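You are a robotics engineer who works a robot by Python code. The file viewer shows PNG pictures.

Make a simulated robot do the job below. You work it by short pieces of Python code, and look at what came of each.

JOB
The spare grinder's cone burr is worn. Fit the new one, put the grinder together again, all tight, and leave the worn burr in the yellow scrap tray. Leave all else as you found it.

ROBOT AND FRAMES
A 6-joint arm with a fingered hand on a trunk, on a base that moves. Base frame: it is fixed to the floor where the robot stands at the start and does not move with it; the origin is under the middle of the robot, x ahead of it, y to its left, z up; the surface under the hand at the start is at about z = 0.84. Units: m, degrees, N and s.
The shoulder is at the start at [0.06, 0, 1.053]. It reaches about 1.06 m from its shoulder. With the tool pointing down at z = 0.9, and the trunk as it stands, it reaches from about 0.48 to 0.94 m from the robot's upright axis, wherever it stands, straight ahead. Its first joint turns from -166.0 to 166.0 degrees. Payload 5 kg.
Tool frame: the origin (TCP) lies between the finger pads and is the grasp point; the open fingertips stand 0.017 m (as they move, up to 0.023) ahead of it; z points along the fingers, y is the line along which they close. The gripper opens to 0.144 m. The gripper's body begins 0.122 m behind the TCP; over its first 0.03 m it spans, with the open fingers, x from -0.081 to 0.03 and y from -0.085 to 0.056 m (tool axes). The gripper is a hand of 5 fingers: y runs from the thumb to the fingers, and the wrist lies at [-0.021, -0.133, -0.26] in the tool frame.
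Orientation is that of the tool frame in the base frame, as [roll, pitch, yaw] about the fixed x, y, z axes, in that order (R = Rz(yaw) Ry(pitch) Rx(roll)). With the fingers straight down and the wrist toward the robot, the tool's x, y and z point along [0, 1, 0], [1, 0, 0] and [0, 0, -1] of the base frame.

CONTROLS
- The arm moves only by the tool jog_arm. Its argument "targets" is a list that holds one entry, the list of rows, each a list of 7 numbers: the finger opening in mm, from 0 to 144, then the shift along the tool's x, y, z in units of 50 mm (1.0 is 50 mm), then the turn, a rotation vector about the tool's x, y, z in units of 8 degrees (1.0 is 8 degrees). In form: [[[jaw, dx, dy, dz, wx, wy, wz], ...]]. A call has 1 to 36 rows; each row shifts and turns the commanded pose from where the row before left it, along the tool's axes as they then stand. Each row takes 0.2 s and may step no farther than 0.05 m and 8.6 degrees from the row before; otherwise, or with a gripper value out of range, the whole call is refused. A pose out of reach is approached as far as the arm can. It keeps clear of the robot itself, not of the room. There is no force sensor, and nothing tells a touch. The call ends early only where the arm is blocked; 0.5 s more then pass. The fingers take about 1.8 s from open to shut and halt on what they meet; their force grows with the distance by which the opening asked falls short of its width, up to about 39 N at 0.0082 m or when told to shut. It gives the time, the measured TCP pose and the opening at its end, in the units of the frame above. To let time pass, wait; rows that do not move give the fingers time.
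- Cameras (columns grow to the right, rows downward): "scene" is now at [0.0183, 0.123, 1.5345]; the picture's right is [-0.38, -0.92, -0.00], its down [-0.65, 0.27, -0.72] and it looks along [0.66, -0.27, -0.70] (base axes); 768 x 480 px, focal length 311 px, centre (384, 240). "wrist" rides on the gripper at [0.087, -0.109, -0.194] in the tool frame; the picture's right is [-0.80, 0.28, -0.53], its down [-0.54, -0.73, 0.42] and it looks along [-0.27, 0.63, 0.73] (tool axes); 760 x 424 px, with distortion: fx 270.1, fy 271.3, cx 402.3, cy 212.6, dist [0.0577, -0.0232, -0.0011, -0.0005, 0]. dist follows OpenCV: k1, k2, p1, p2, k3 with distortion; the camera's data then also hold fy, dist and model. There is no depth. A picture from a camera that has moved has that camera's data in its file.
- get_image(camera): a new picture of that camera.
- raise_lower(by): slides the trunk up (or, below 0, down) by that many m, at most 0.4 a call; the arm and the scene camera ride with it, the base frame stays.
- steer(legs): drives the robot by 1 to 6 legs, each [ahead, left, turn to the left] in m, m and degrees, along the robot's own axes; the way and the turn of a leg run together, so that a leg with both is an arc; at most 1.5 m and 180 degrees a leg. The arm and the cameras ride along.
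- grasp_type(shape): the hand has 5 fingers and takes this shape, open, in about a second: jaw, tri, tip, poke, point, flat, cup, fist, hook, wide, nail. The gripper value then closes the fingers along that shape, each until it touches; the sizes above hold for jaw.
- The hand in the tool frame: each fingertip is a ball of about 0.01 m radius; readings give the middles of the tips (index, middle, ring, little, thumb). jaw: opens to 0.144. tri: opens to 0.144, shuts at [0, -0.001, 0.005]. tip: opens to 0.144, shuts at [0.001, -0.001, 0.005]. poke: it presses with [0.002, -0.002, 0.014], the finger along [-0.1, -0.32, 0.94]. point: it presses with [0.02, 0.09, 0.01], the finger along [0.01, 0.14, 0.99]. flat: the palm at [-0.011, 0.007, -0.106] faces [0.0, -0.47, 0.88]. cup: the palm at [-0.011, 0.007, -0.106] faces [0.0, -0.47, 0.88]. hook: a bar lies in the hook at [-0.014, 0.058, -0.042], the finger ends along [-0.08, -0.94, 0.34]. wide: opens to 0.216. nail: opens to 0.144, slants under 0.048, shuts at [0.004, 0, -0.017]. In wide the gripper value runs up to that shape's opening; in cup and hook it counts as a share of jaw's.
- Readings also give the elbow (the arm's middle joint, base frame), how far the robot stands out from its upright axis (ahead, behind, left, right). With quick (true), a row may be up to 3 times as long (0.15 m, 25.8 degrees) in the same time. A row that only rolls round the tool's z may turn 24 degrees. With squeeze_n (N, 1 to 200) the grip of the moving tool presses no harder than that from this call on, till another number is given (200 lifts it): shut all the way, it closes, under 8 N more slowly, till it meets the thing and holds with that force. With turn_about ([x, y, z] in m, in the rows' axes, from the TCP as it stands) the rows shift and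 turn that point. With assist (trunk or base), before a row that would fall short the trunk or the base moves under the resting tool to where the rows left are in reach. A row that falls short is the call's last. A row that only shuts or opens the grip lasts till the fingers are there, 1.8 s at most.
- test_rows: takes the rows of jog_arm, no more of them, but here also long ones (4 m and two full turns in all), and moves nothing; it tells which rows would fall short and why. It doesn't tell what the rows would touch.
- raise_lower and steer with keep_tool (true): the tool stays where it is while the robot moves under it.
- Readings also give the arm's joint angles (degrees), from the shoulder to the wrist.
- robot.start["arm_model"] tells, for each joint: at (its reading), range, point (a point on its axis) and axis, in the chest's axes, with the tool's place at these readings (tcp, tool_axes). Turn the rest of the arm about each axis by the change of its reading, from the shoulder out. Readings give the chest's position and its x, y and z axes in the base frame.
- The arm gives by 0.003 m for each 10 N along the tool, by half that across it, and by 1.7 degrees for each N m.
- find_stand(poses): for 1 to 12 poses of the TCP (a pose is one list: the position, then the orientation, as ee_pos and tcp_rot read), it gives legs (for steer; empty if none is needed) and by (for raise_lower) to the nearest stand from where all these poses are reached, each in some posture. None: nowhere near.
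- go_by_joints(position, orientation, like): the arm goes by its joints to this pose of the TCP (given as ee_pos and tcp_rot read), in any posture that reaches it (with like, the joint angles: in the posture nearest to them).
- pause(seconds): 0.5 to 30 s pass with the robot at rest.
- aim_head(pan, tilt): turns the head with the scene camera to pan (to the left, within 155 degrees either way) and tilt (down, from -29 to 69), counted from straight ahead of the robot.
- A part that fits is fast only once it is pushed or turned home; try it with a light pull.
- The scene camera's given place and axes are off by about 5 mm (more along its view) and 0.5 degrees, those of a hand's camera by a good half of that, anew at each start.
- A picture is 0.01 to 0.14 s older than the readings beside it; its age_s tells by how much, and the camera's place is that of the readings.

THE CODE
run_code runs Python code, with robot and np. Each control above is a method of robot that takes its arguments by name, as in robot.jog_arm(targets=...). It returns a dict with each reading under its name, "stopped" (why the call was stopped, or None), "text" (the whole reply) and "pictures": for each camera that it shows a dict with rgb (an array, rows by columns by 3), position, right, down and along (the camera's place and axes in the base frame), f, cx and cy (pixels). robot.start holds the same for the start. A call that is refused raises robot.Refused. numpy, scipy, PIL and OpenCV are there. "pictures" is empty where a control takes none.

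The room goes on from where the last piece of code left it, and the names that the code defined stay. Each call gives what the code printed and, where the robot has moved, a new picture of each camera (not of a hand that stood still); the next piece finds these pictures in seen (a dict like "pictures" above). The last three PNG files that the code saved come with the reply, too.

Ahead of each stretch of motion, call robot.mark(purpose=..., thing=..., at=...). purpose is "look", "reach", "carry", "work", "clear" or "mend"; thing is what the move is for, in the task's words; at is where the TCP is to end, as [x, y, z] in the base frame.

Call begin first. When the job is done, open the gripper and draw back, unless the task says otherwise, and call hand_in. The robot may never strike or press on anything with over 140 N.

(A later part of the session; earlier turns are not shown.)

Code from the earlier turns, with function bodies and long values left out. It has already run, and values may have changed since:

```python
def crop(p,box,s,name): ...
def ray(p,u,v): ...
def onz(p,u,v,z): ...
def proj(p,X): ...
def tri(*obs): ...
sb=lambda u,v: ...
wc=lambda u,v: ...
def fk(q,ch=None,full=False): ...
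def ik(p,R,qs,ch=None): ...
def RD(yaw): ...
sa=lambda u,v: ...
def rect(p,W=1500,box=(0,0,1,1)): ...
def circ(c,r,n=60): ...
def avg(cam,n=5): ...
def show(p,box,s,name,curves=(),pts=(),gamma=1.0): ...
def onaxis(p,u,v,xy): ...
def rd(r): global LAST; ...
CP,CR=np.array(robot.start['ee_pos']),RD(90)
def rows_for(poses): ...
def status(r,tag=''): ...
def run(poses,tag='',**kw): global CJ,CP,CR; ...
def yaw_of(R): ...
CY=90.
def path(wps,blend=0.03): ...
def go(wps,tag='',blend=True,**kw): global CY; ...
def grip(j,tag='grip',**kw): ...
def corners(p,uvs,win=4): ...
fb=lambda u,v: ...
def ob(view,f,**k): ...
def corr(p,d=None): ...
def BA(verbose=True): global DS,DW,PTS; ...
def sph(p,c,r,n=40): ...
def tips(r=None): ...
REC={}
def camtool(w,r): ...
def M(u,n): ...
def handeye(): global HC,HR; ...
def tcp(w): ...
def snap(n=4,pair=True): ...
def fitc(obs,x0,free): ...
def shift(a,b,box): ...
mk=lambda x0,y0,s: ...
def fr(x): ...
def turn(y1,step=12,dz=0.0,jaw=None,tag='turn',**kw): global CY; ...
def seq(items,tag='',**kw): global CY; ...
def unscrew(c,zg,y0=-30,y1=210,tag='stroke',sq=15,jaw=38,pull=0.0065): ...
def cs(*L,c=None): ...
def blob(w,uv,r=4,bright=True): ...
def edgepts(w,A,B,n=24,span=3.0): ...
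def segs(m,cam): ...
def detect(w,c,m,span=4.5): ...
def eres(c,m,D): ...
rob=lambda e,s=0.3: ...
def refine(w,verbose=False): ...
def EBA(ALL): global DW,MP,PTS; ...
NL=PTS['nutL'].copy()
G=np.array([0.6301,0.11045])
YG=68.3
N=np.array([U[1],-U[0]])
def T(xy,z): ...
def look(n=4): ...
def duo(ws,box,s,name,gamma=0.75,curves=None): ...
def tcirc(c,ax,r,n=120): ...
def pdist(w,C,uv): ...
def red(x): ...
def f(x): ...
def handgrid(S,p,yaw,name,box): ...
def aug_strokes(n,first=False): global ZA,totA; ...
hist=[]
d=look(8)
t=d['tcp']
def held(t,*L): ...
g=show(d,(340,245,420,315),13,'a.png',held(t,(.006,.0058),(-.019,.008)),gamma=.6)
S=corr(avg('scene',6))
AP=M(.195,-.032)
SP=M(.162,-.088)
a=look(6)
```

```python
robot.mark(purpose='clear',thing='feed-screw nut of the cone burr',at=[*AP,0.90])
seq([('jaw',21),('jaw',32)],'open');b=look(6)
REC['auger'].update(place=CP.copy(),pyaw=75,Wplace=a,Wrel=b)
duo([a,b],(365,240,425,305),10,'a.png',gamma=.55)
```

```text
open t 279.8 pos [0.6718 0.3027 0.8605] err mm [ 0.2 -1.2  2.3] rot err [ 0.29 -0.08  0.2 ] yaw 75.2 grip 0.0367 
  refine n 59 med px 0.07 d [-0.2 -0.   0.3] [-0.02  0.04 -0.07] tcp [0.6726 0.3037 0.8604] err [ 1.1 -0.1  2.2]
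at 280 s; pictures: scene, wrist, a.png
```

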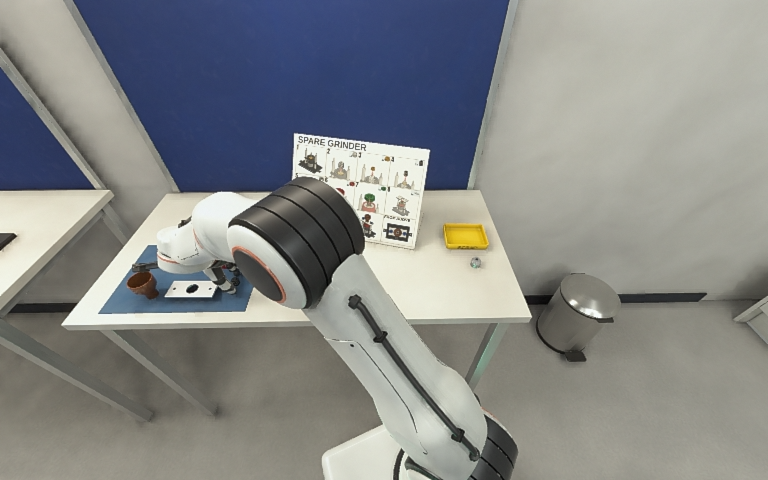

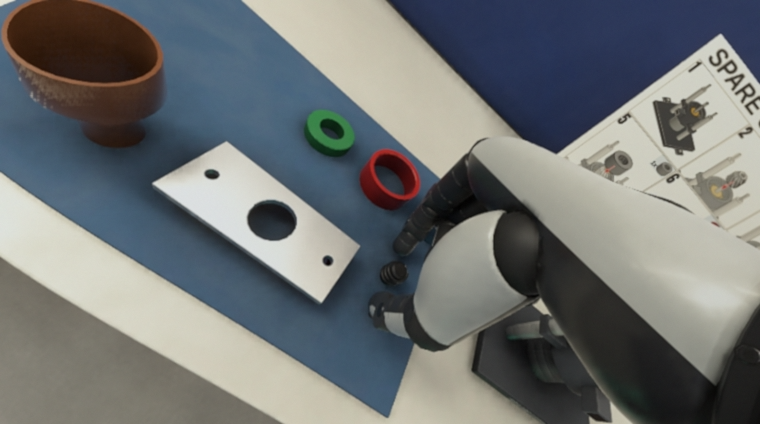

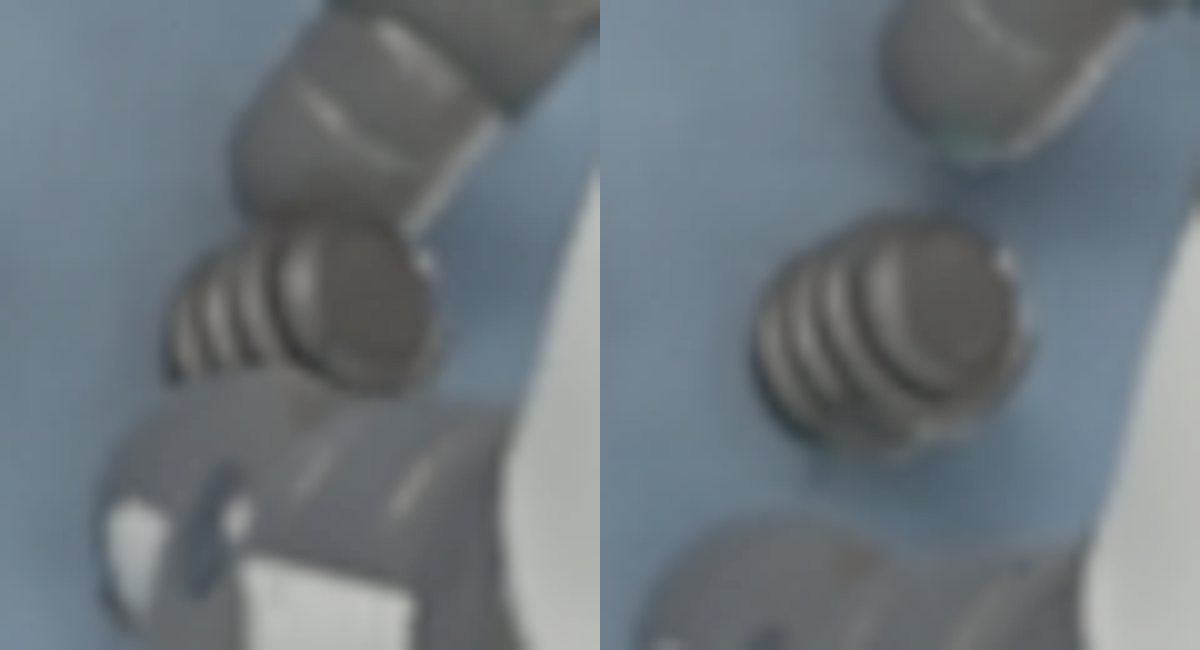

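```python
robot.mark(purpose='reach',thing='brass spacer on the shaft',at=[*G,0.9565])
go([(T(AP,0.90),75,34,0.02),(T(M(.11,-.015),1.012),71,34,0.04),(T(G,1.005),YG,34,0.035),(T(G,0.9565),YG,34,0.012)],'at spacer');a=look(6)
r=grip(0,squeeze_n=8);print(r['fingertips']);b=look(6)
REC['spacer']=dict(cp=CP.copy(),W=b,Wopen=a)
robot.mark(purpose='carry',thing='brass spacer',at=[*SP,0.859])
go([(CP+[0,0,0.007],YG,0,0.004)],'try',blend=False);c=look(6)
duo([a,b,c],(360,245,415,310),9,'a.png',gamma=.6,curves=[cs((.931,.015))]*3)
```

```text
at spacer t 282.8 pos [0.6295 0.1087 0.956 ] err mm [ 0.3 -2.1  0.1] rot err [-0.17 -0.15 -0.1 ] yaw 68.2 grip 0.0342 
  refine n 155 med px 0.1 d [ 0.4 -1.7 -0.8] [-0.08 -0.03  0.  ] tcp [0.6298 0.1103 0.9566] err [ 0.6 -0.6  0.7]
grip t 284.5 pos [0.6295 0.1084 0.9564] err mm [ 0.3 -2.4  0.5] rot err [-0.17 -0.15 -0.1 ] yaw 68.2 grip 0.0123 
[[0.0015, 0.0153, 0.0057], [-0.0115, -0.005, -0.0761], [-0.0356, -0.0092, -0.0872], [-0.0512, -0.0093, -0.0948], [-0.0002, -0.0178, 0.0034]]
  refine n 154 med px 0.09 d [ 0.4 -1.5 -0.7] [-0.06 -0.03  0.01] tcp [0.6299 0.11   0.9569] err [ 0.7 -0.9  1. ]
try t 285.4 pos [0.6307 0.1087 0.9618] err mm [ 1.5 -2.1 -1.1] rot err [-0.22 -0.02 -0.1 ] yaw 68.2 grip 0.0095 
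  refine n 149 med px 0.09 d [-0.2  0.1  1.3] [-0.03 -0.07  0.  ] tcp [0.6304 0.1097 0.9627] err [ 1.2 -1.2 -0.2]
at 285 s; pictures: scene, wrist, a.png
```

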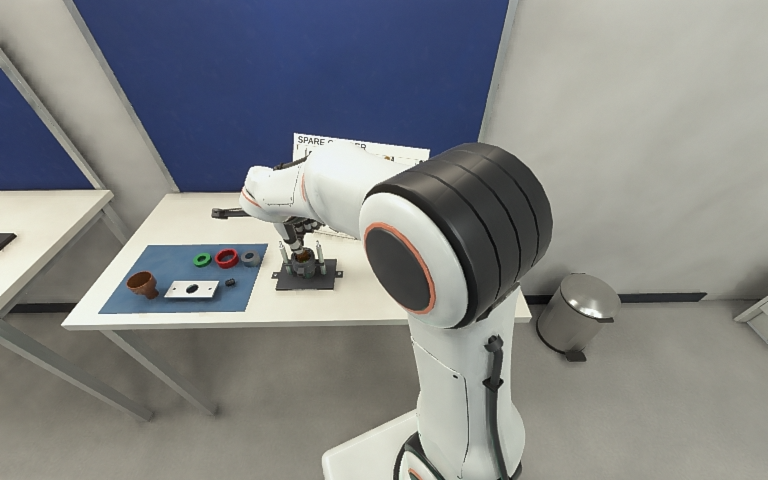

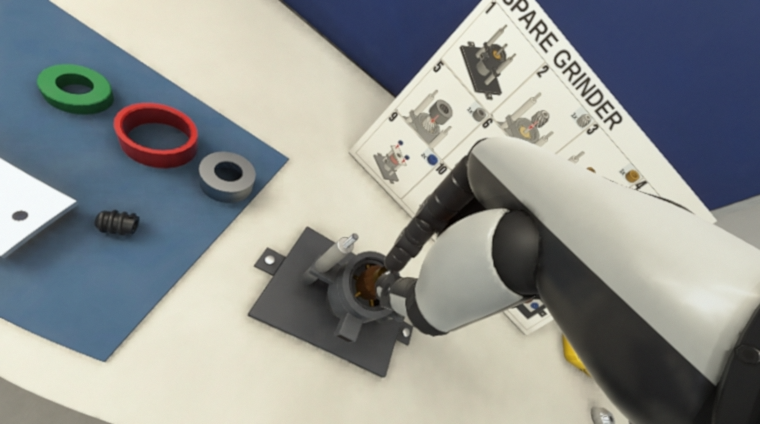

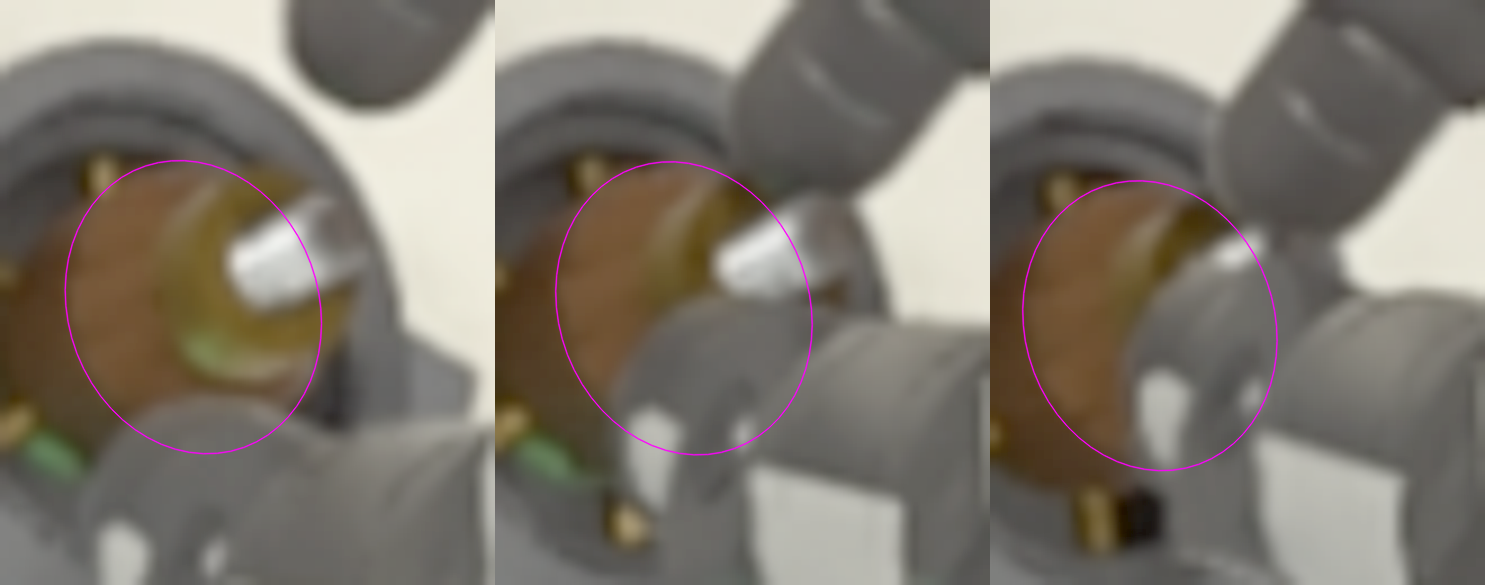

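```python
Wlying=c
robot.mark(purpose='mend',thing='brass spacer, pinch slid off',at=[*G,0.952])
seq([('jaw',32),('to',T(G,0.9512),2)],'lower');a=look(6)
r=grip(0,squeeze_n=8);print(r['fingertips']);b=look(6)
REC['spacer']=dict(cp=CP.copy(),W=b,Wopen=a)
robot.mark(purpose='carry',thing='brass spacer',at=[*NL[:2],0.97])
go([(CP+[0,0,0.007],YG,0,0.004)],'try',blend=False);c=look(6)
duo([a,b,c],(360,245,415,310),9,'a.png',gamma=.6,curves=[cs((.931,.015))]*3)
show(Wlying,(85,195,150,250),14,'b.png',gamma=.55);
```

```text
lower t 287.6 pos [0.6301 0.1092 0.9513] err mm [ 0.9 -1.6  0.7] rot err [-0.13 -0.06 -0.1 ] yaw 68.2 grip 0.0315 
  refine n 155 med px 0.09 d [ 1.  -0.4  0.4] [-0.1   0.05  0.  ] tcp [0.6295 0.1102 0.9509] err [ 0.3 -0.6  0.3]
grip t 289.1 pos [0.63   0.1091 0.9518] err mm [ 0.8 -1.8  1.2] rot err [-0.17 -0.15 -0.1 ] yaw 68.2 grip 0.0122 
[[0.0013, 0.0172, 0.0059], [-0.0124, -0.0048, -0.0751], [-0.0353, -0.0095, -0.0858], [-0.0507, -0.0109, -0.0947], [-0.0004, -0.0184, 0.0041]]
  refine n 157 med px 0.09 d [ 1.  -0.3  0.4] [-0.11  0.05  0.  ] tcp [0.6295 0.1101 0.9513] err [ 0.3 -0.7  0.7]
try t 290.0 pos [0.6296 0.1086 0.9575] err mm [ 0.4 -2.3 -0.1] rot err [-0.17 -0.15 -0.1 ] yaw 68.2 grip 0.0121 
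  refine n 152 med px 0.08 d [-0.3 -0.3  0.3] [ 0.04  0.01 -0.05] tcp [0.6297 0.1101 0.9577] err [ 0.5 -0.7  0.1]
at 290 s; pictures: scene, wrist, a.png, b.png
```

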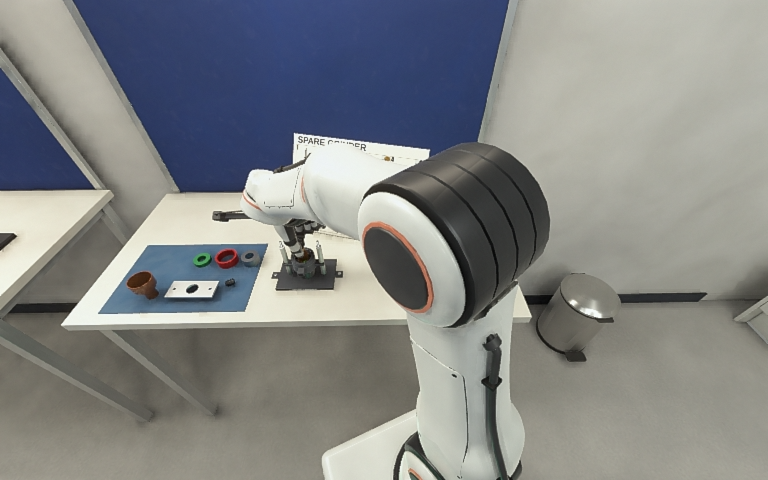

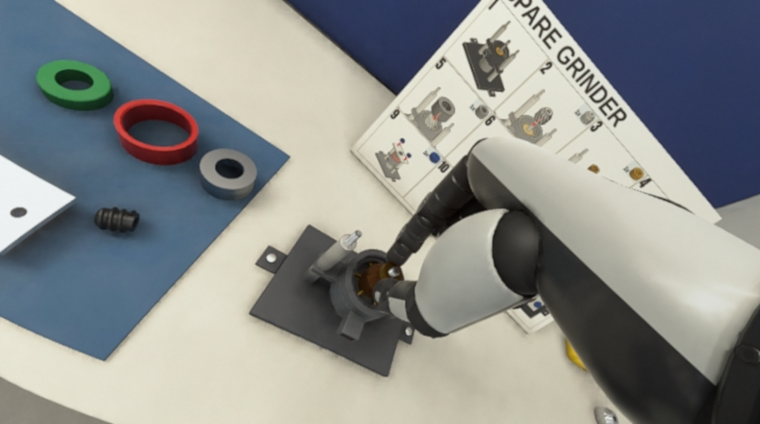

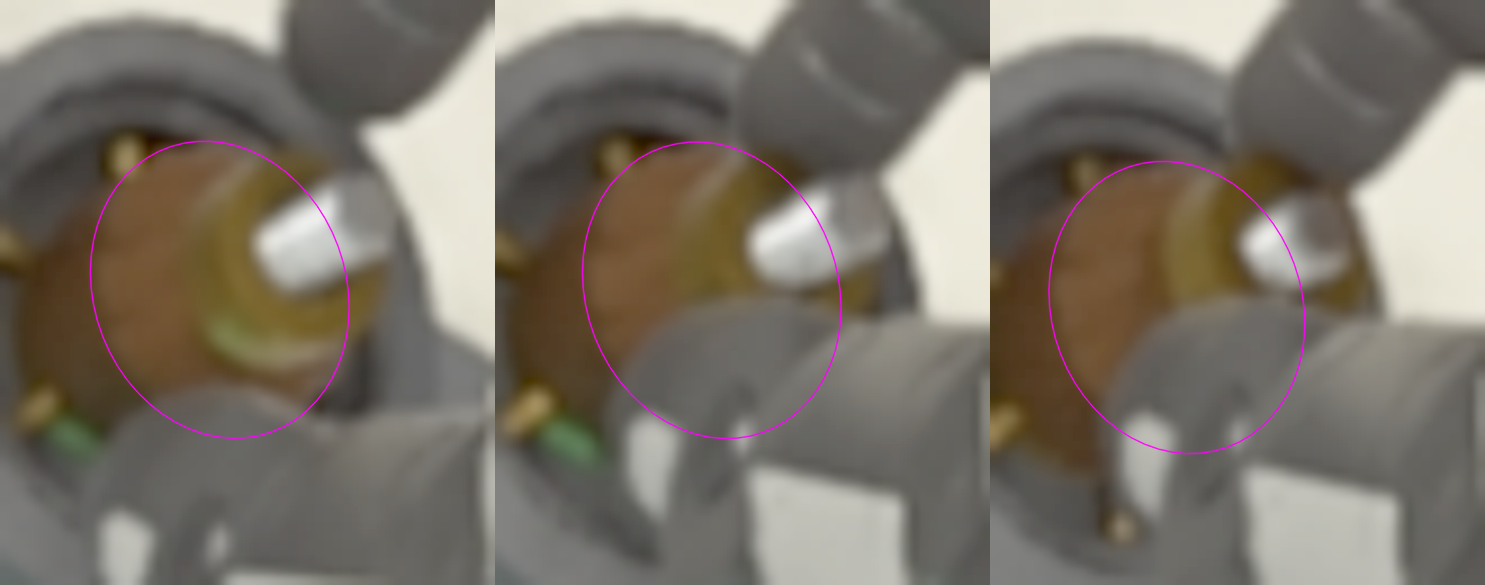

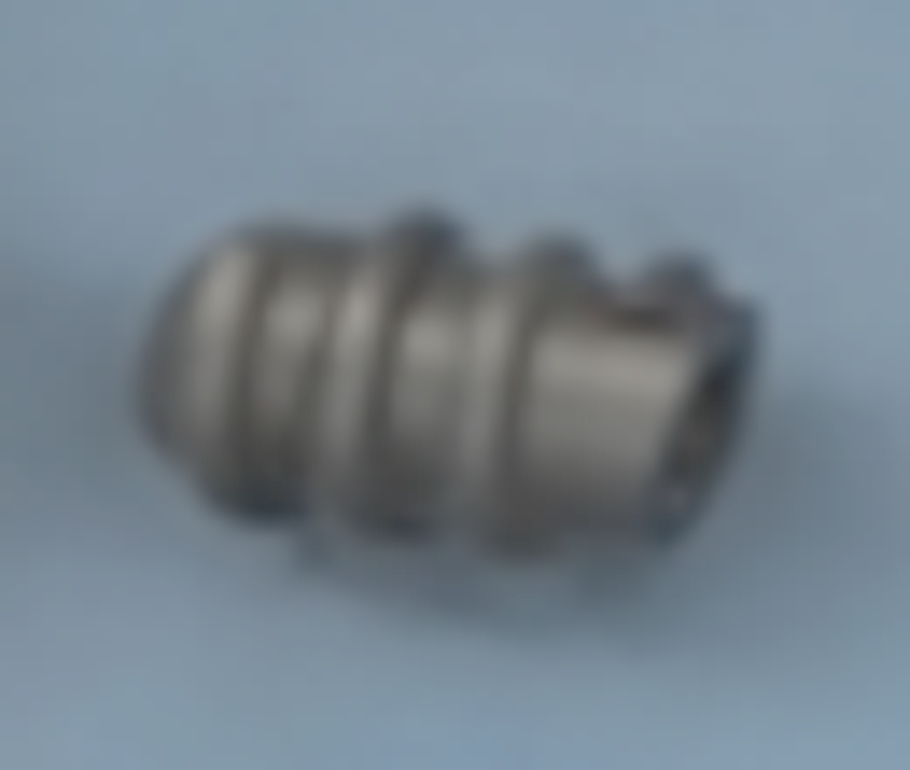

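```python
off=G-b['tcp'][:2];print(off)
go([(T(G,0.998),YG,0,0.008),(T(NL[:2]-off,0.998),YG,0,0.016)],'over stud');d=look(8);t=d['tcp'];REC['spacer']['Wup']=d
g=show(d,(360,245,415,305),16,'a.png',[circ([*(t[:2]+off),t[2]-.003],.0095),circ([*(t[:2]+off),t[2]-.0103],.0095),circ([*(t[:2]+off),t[2]-.003],.0045),circ([*NL[:2],.9785],.0025)],gamma=.6)
```

```text
[0.0006 0.0003]
over stud t 292.2 pos [0.646  0.1538 0.9974] err mm [-0.3 -1.4 -0. ] rot err [-0.26 -0.11 -0.1 ] yaw 68.2 grip 0.0122 
  refine n 170 med px 0.1 d [ 0.1 -0.9 -0.8] [ 0.05  0.12 -0.08] tcp [0.6461 0.1553 0.9973] err [-0.2  0.1 -0.1]
at 292 s; pictures: scene, wrist, a.png
```

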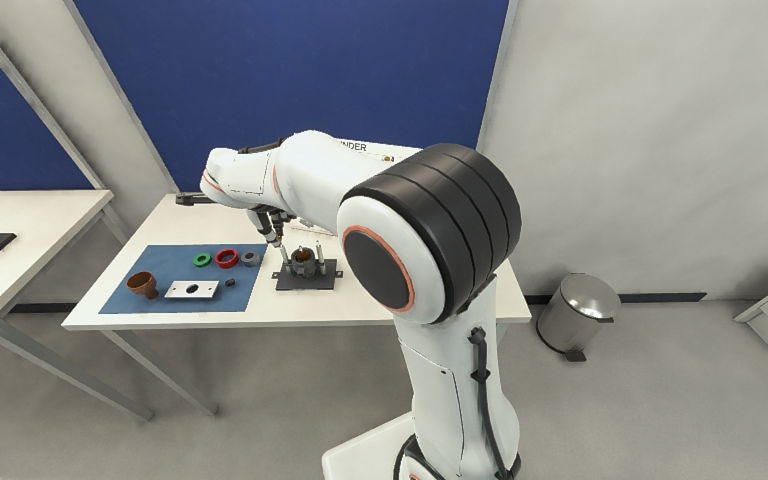

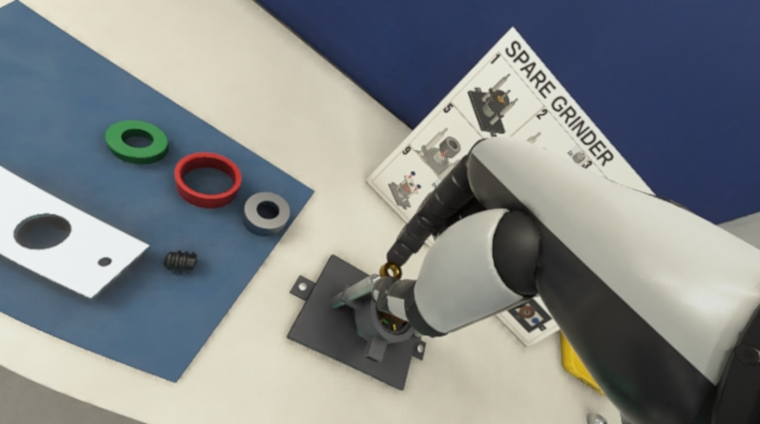

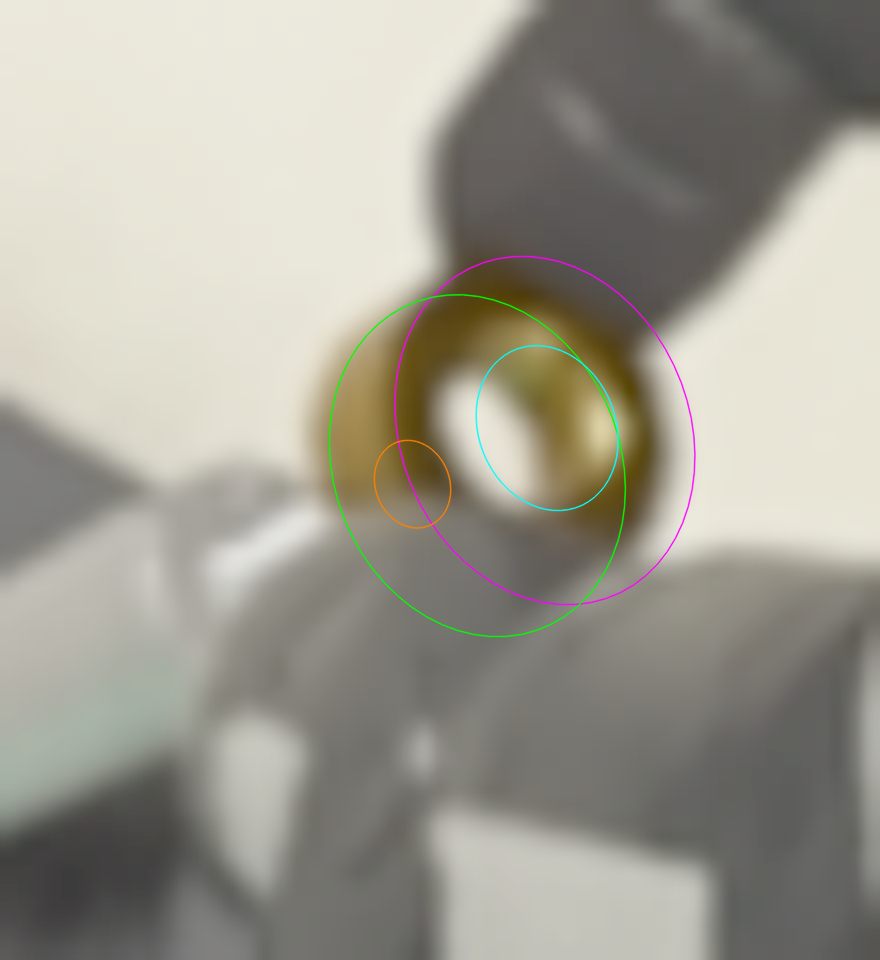

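```python
xo,e=fitc([(d,[g(*q) for q in [(403,330),(382,420),(480,272),(560,290),(640,360),(668,450),(640,545)]])],[*t[:2],t[2]-.003,.0092],[0,1,3]);print(xo,e)
xi,e=fitc([(d,[g(*q) for q in [(430,400),(442,460),(480,505),(520,312),(600,350),(635,430),(610,505)]])],[*t[:2],t[2]-.003,.0058],[0,1,3]);print(xi,e)
ctr=(xo[:2]+xi[:2])/2;dl=NL[:2]-ctr;print(dl)
if np.linalg.norm(dl)<0.003:
    P_=CP[:2]+dl
    go([([*P_,0.992],YG,0,0.006),([*P_,0.9690],YG,0,0.005)],'park');a=look(6)
    duo([d,a],(360,245,415,305),11,'a.png',gamma=.6)
```

```text
[0.6462 0.1569 0.9943 0.0089] [ 0.02  0.01  0.12 -0.27  0.09  0.17 -0.14]
[0.647  0.1564 0.9943 0.0063] [ 0.2   0.14 -0.24 -0.25  0.03  0.21 -0.1 ]
[ 0.0013 -0.0016]
park t 293.9 pos [0.6479 0.1529 0.9703] err mm [ 0.3 -0.6  1.3] rot err [-0.17 -0.15 -0.1 ] yaw 68.2 grip 0.0136 
  refine n 166 med px 0.08 d [-0.1  1.  -0.4] [-0.06  0.12 -0.02] tcp [0.6485 0.1531 0.9706] err [ 0.9 -0.5  1.6]
at 294 s; pictures: scene, wrist, a.png
```

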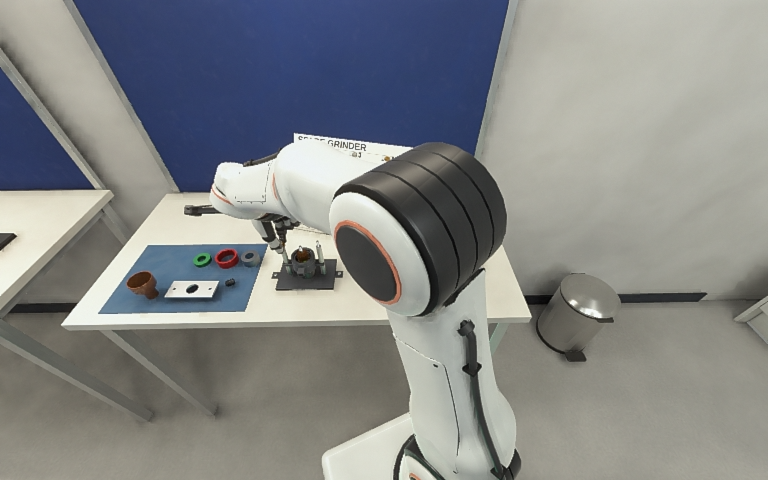

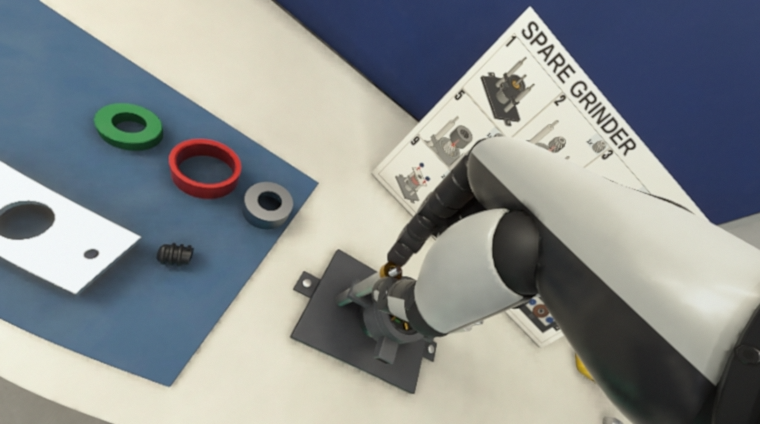

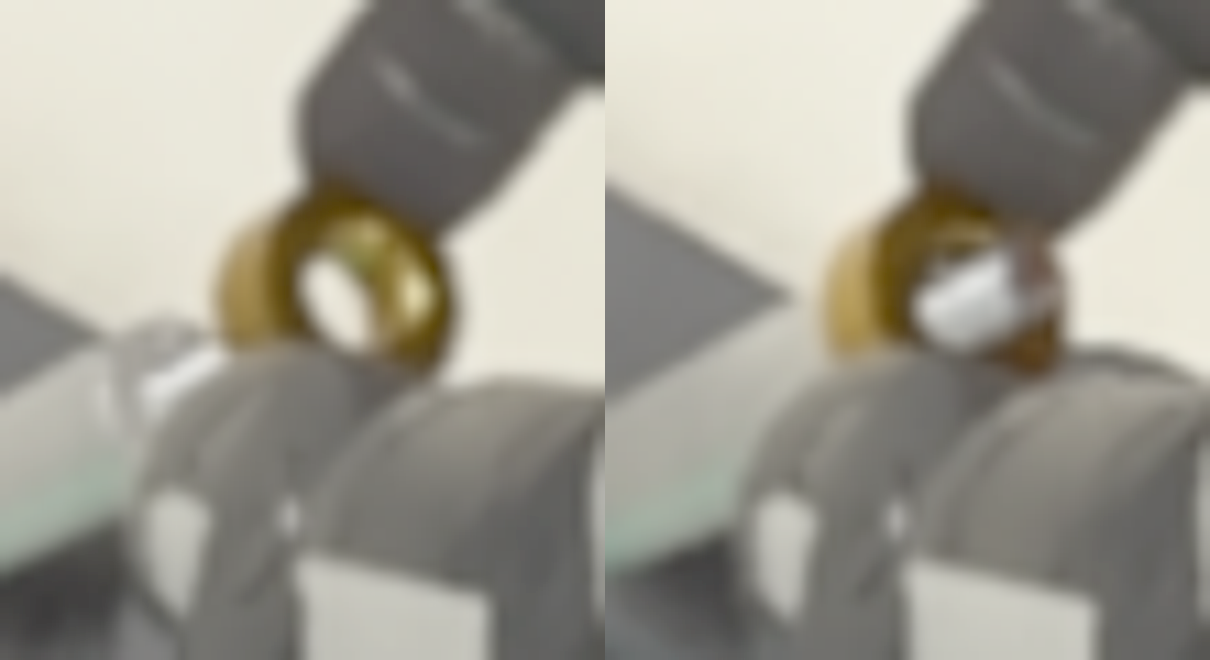

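```python
robot.mark(purpose='clear',thing='brass spacer',at=[*NL[:2],1.0])
seq([('to',CP+[0,0,.0005]),('jaw',30)],'open');b=look(6)
REC['spacer'].update(place=CP.copy(),pyaw=YG,Wplace=a,Wrel=b)
robot.mark(purpose='reach',thing='worn cone burr',at=[*G,0.938])
go([([*CP[:2],1.003],YG,32,0.012),(T(G,1.003),YG,36,0.02),(T(G,0.975),YG,38,0.02)],'over burr');e=look(8)
duo([b],(360,245,415,305),11,'b.png',gamma=.6)
ge=show(e,(335,232,405,315),12,'a.png',cs((.941,.010),(.931,.015),(.917,.015),(.959,.004))+cs((.9665,.009),c=NL[:2]),gamma=.6)
```

```text
open t 295.8 pos [0.6478 0.1531 0.9703] err mm [ 0.2 -0.4  0.8] rot err [-0.17 -0.15 -0.1 ] yaw 68.2 grip 0.0279 
  refine n 163 med px 0.08 d [-0.   1.  -0.5] [-0.05  0.11 -0.02] tcp [0.6484 0.1533 0.9706] err [ 0.8 -0.2  1.1]
over burr t 297.9 pos [0.6298 0.1098 0.9754] err mm [ 0.6 -1.   1. ] rot err [-0.13 -0.06 -0.1 ] yaw 68.2 grip 0.0363 
  refine n 158 med px 0.1 d [ 0.1 -0.8 -0.1] [-0.03  0.02  0.03] tcp [0.6298 0.111  0.9754] err [0.6 0.1 1. ]
at 298 s; pictures: scene, wrist, b.png, a.png
```

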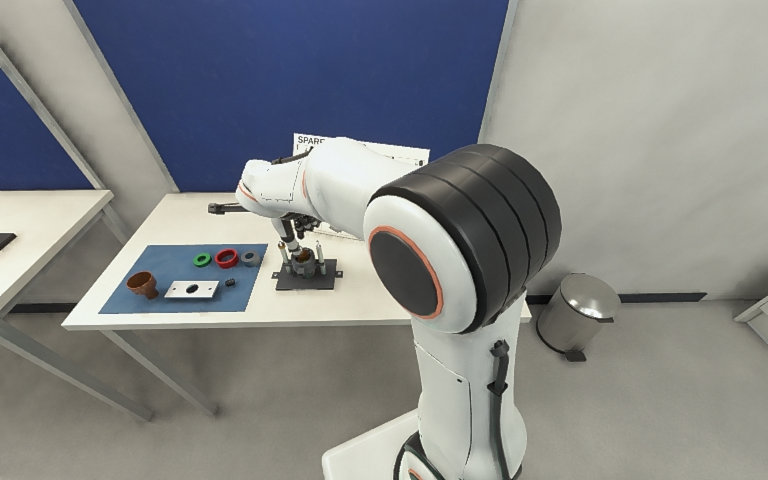

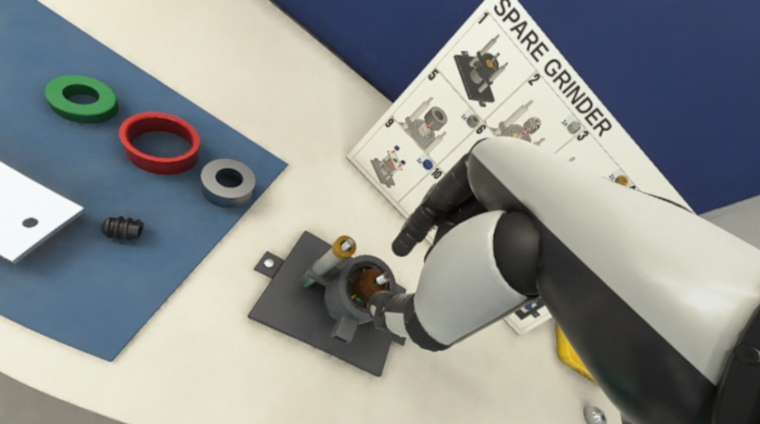

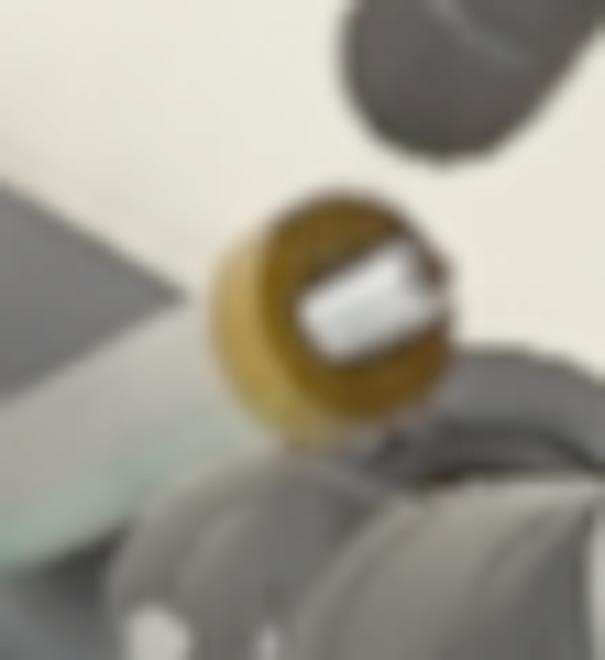

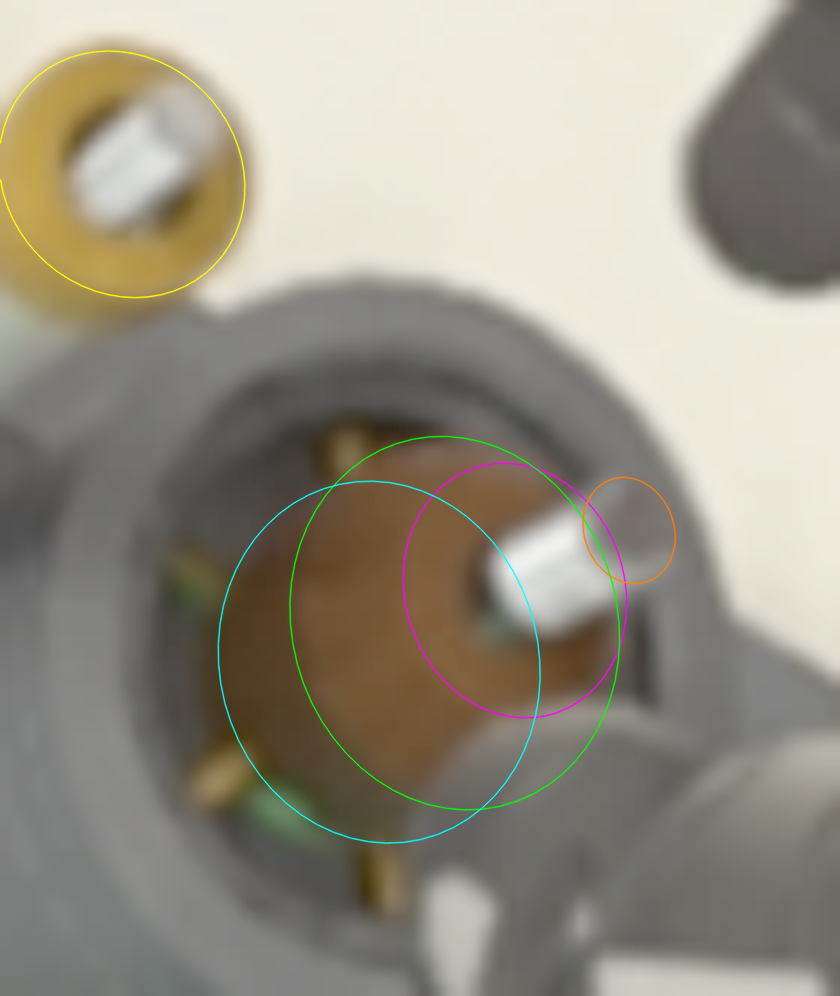

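```python
go([(T(G+.0004*N,0.9375),YG,36,0.01)],'at burr');a=look(6)
r=grip(0,squeeze_n=12);print(r['fingertips']);b=look(6)
REC['worn']=dict(cp=CP.copy(),W=b,Wopen=a)
robot.mark(purpose='carry',thing='worn cone burr',at=[0.595,-0.40,0.87])
go([(CP+[0,0,0.009],YG,0,0.004)],'try',blend=False);c=look(6)
duo([a,b,c],(360,238,425,313),7,'a.png',gamma=.6,curves=[cs((.931,.015))]*3)
```

```text
at burr t 299.3 pos [0.6308 0.1091 0.9412] err mm [ 1.2 -1.6  4.3] rot err [-0.06 -0.41 -0.1 ] yaw 68.2 grip 0.0366 
  refine n 153 med px 0.1 d [-0.5 -0.2 -1.5] [-0.1   0.07  0.01] tcp [0.6308 0.1104 0.9404] err [ 1.3 -0.3  3.5]
grip t 300.0 pos [0.6327 0.1089 0.9412] err mm [ 3.1 -1.8  4.3] rot err [-0.17 -0.69  0.1 ] yaw 68.4 grip 0.0253 
[[-0.0003, 0.023, 0.0068], [-0.0119, -0.0057, -0.0665], [-0.0349, -0.0105, -0.0789], [-0.0519, -0.0113, -0.0866], [0.0002, -0.03, 0.0047]]
  refine n 151 med px 0.1 d [-0.3 -1.2 -0.3] [ 0.09 -0.03 -0.  ] tcp [0.6315 0.1095 0.9414] err [ 2.  -1.2  4.5]
try t 301.3 pos [0.6306 0.1078 0.9466] err mm [ 1.  -2.9  0.7] rot err [-0.17 -0.15 -0.1 ] yaw 68.2 grip 0.0212 
  refine n 157 med px 0.11 d [-0.  -0.6  0.4] [-0.01 -0.02 -0.08] tcp [0.6312 0.1086 0.9466] err [ 1.6 -2.1  0.7]
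at 301 s; pictures: scene, wrist, a.png
```

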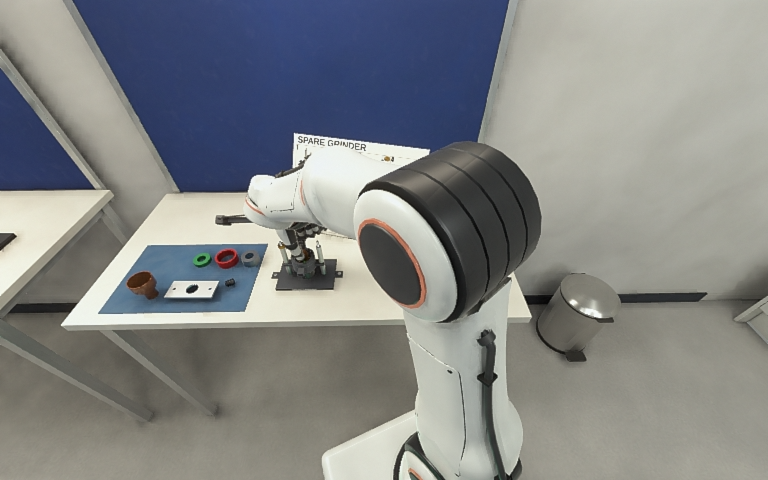

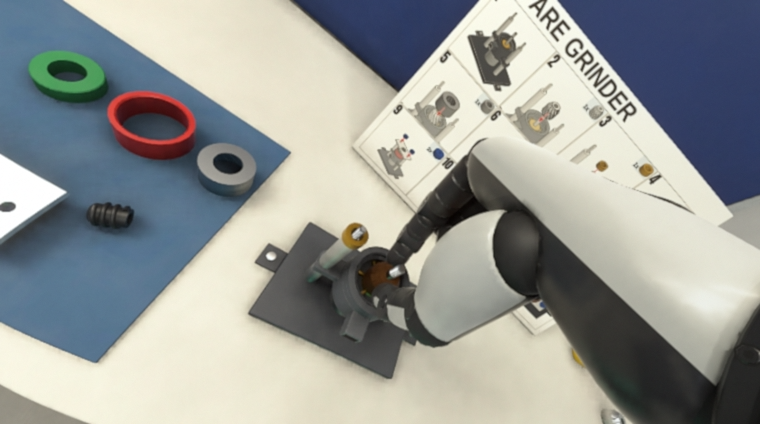

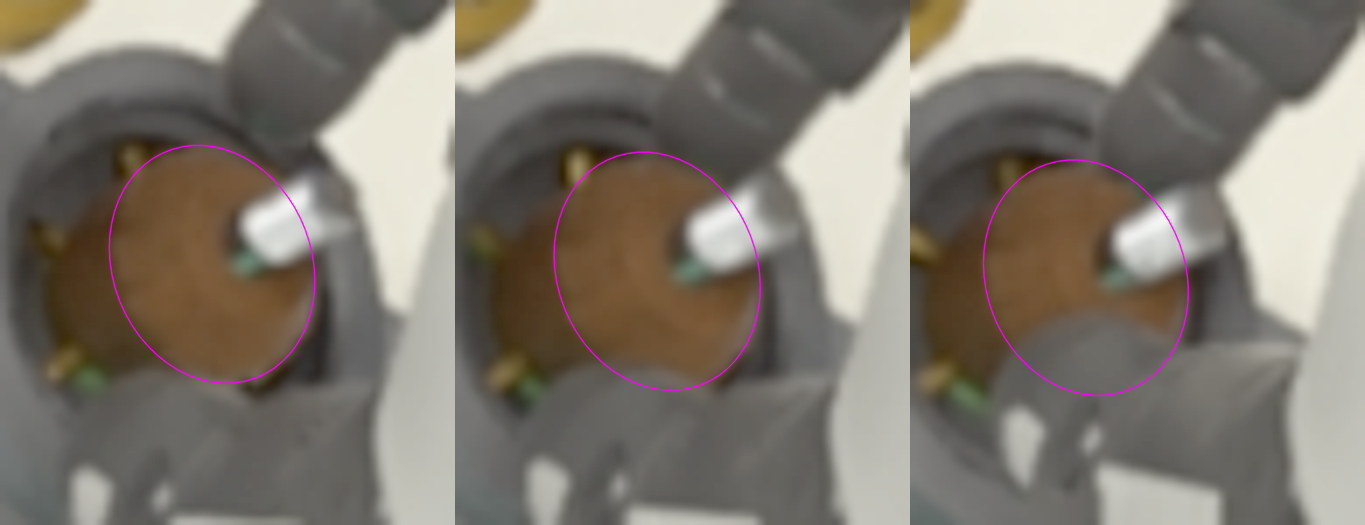

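```python
robot.mark(purpose='mend',thing='worn cone burr, thumb had caught the rim',at=[*G,0.9412])
seq([('jaw',31),('to',T(G,0.9410),2)],'lower');a=look(6)
r=seq([('jaw',0)],'grip',squeeze_n=12);print(r['fingertips']);b=look(6)
REC['worn']=dict(cp=CP.copy(),W=b,Wopen=a)
duo([a,b],(360,238,425,313),9,'a.png',gamma=.6,curves=[cs((.931,.015))]*3)
```

```text
lower t 303.2 pos [0.6299 0.1085 0.9411] err mm [ 0.7 -2.4  0.7] rot err [-0.13 -0.06 -0.1 ] yaw 68.2 grip 0.0308 
  refine n 156 med px 0.1 d [ 0.6 -0.5 -1.3] [-0.02  0.05  0.  ] tcp [0.6298 0.11   0.9411] err [ 0.6 -0.8  0.7]
grip t 303.9 pos [0.6298 0.1083 0.9412] err mm [ 0.6 -2.6  0.8] rot err [-0.09  0.04  0.  ] yaw 68.3 grip 0.0241 
[[-0.0001, 0.0215, 0.0064], [-0.0129, -0.0056, -0.0679], [-0.0348, -0.0096, -0.0792], [-0.0514, -0.0119, -0.088], [0.0006, -0.0236, 0.0037]]
  refine n 148 med px 0.09 d [ 0.7 -0.6 -1.4] [-0.02  0.05  0.  ] tcp [0.6296 0.1099 0.9413] err [ 0.4 -0.9  0.9]
at 304 s; pictures: scene, wrist, a.png
```

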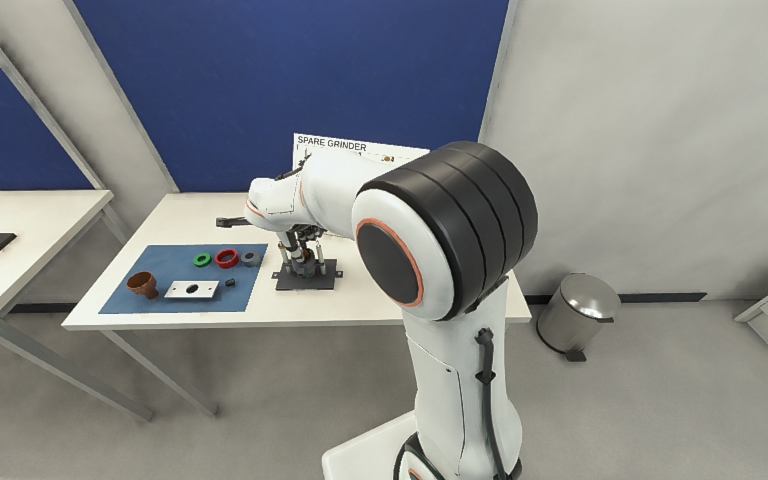

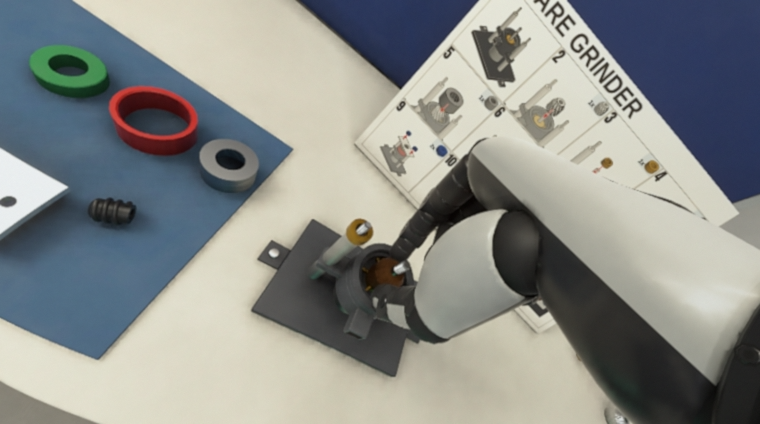

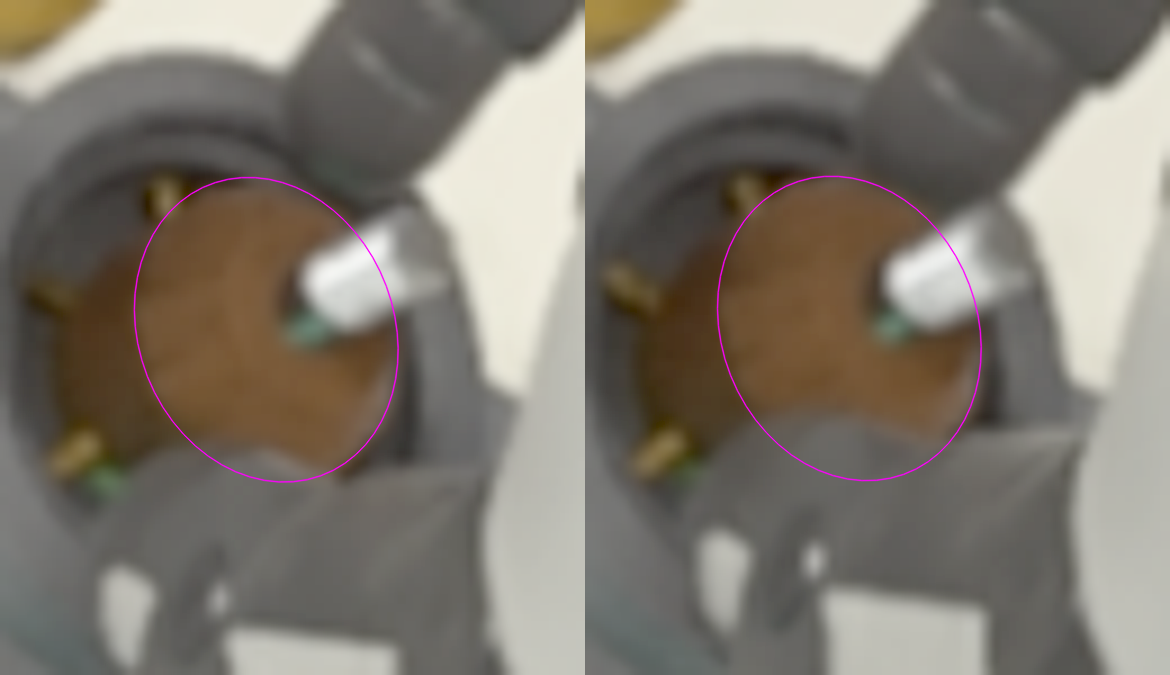

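```python
robot.mark(purpose='carry',thing='worn cone burr',at=[0.595,-0.40,0.87])
r=seq([('to',CP.copy(),2),('to',CP+[0,0,0.009],3)],'try');print(r['fingertips']);c=look(6)
duo([b,c],(360,238,425,313),9,'a.png',gamma=.6,curves=[cs((.931,.015))]*3)
```

```text
try t 305.4 pos [0.6296 0.1088 0.9504] err mm [ 0.4 -2.1  1. ] rot err [-0.13 -0.06  0.  ] yaw 68.3 grip 0.0206 
[[0.0013, 0.0168, 0.005], [-0.0119, -0.0053, -0.0743], [-0.0352, -0.0092, -0.0853], [-0.0511, -0.0114, -0.0943], [-0.0007, -0.0175, 0.003]]
  refine n 155 med px 0.11 d [0.4 0.3 0.2] [-0.11  0.08 -0.04] tcp [0.6301 0.1101 0.9506] err [ 0.9 -0.7  1.2]
at 305 s; pictures: scene, wrist, a.png
```

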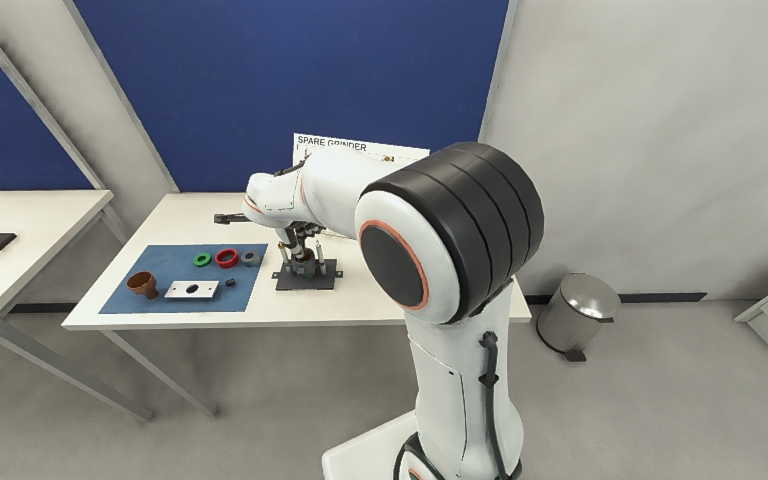

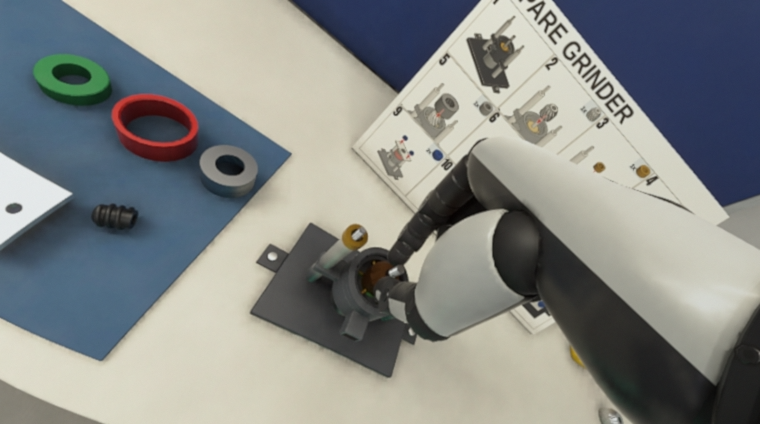

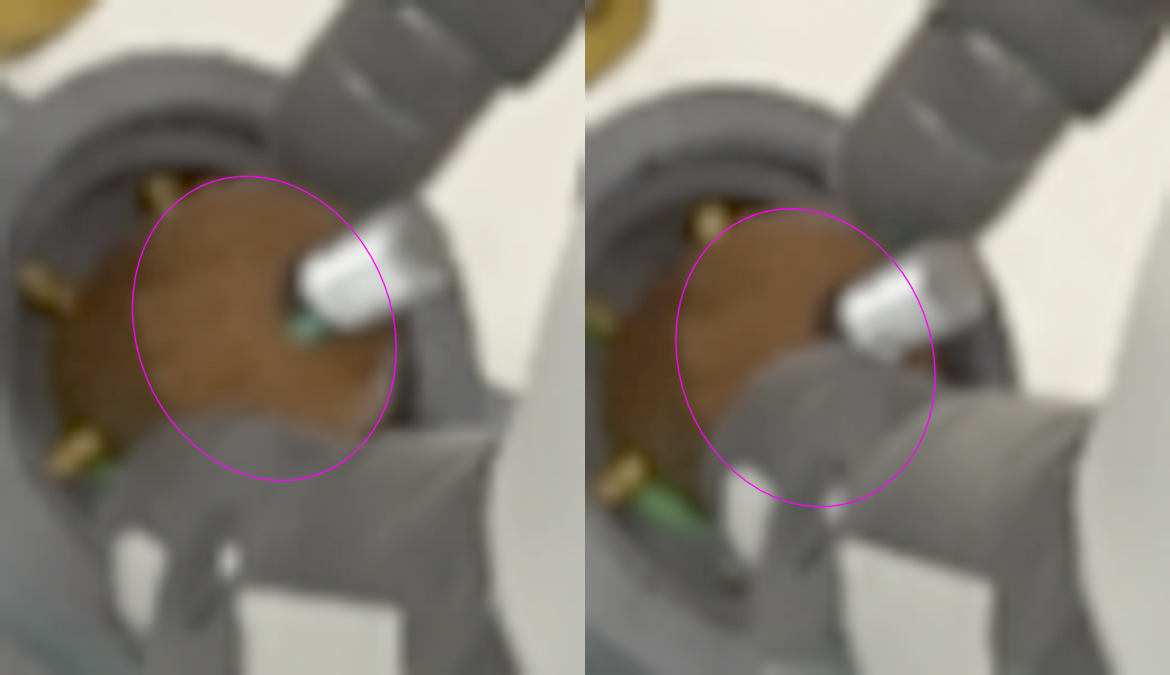

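```python
w=REC['auger']['Wup'];t=w['tcp'];R=RD(w['cy_'])
X,e=tri((w,*mk(340,245,13)(475,735)),(S,*mk(280,215,16)(395,393)));print(R.T@(X-t),e,w['tips'])
for zz in (0.012,0.016,0.0195):
    print(zz,[ (R.T@(onz(w,*mk(340,245,13)(*q),t[2]-zz)-t)).round(4) for q in ((450,700),(475,735),(510,750))])
tp=[t+R@np.array(k) for k in w['tips']]
show(w,(365,275,405,320),20,'a.png',[sph(w,tp[4],.01)],gamma=.6)
show(S,(285,222,315,247),30,'b.png',[sph(S,tp[4],.01),sph(S,tp[0],.01)],gamma=.7);
```

```text
[ 0.0014 -0.0236  0.0172] [0.0011, 0.0011] [[0.0008, 0.0174, 0.0047], [-0.0125, -0.0031, -0.0832], [-0.036, -0.0058, -0.0934], [-0.0522, -0.0075, -0.1008], [0.0003, -0.0166, 0.004]]
0.012 [array([ 0.0052, -0.0252,  0.012 ]), array([ 0.0028, -0.0264,  0.012 ]), array([ 0.0002, -0.0262,  0.012 ])]
0.016 [array([ 0.0037, -0.0236,  0.016 ]), array([ 0.0012, -0.0248,  0.016 ]), array([-0.0015, -0.0246,  0.016 ])]
0.0195 [array([ 0.0023, -0.0222,  0.0195]), array([-0.0002, -0.0234,  0.0195]), array([-0.003 , -0.0232,  0.0195])]
at 305 s; pictures: a.png, b.png
```

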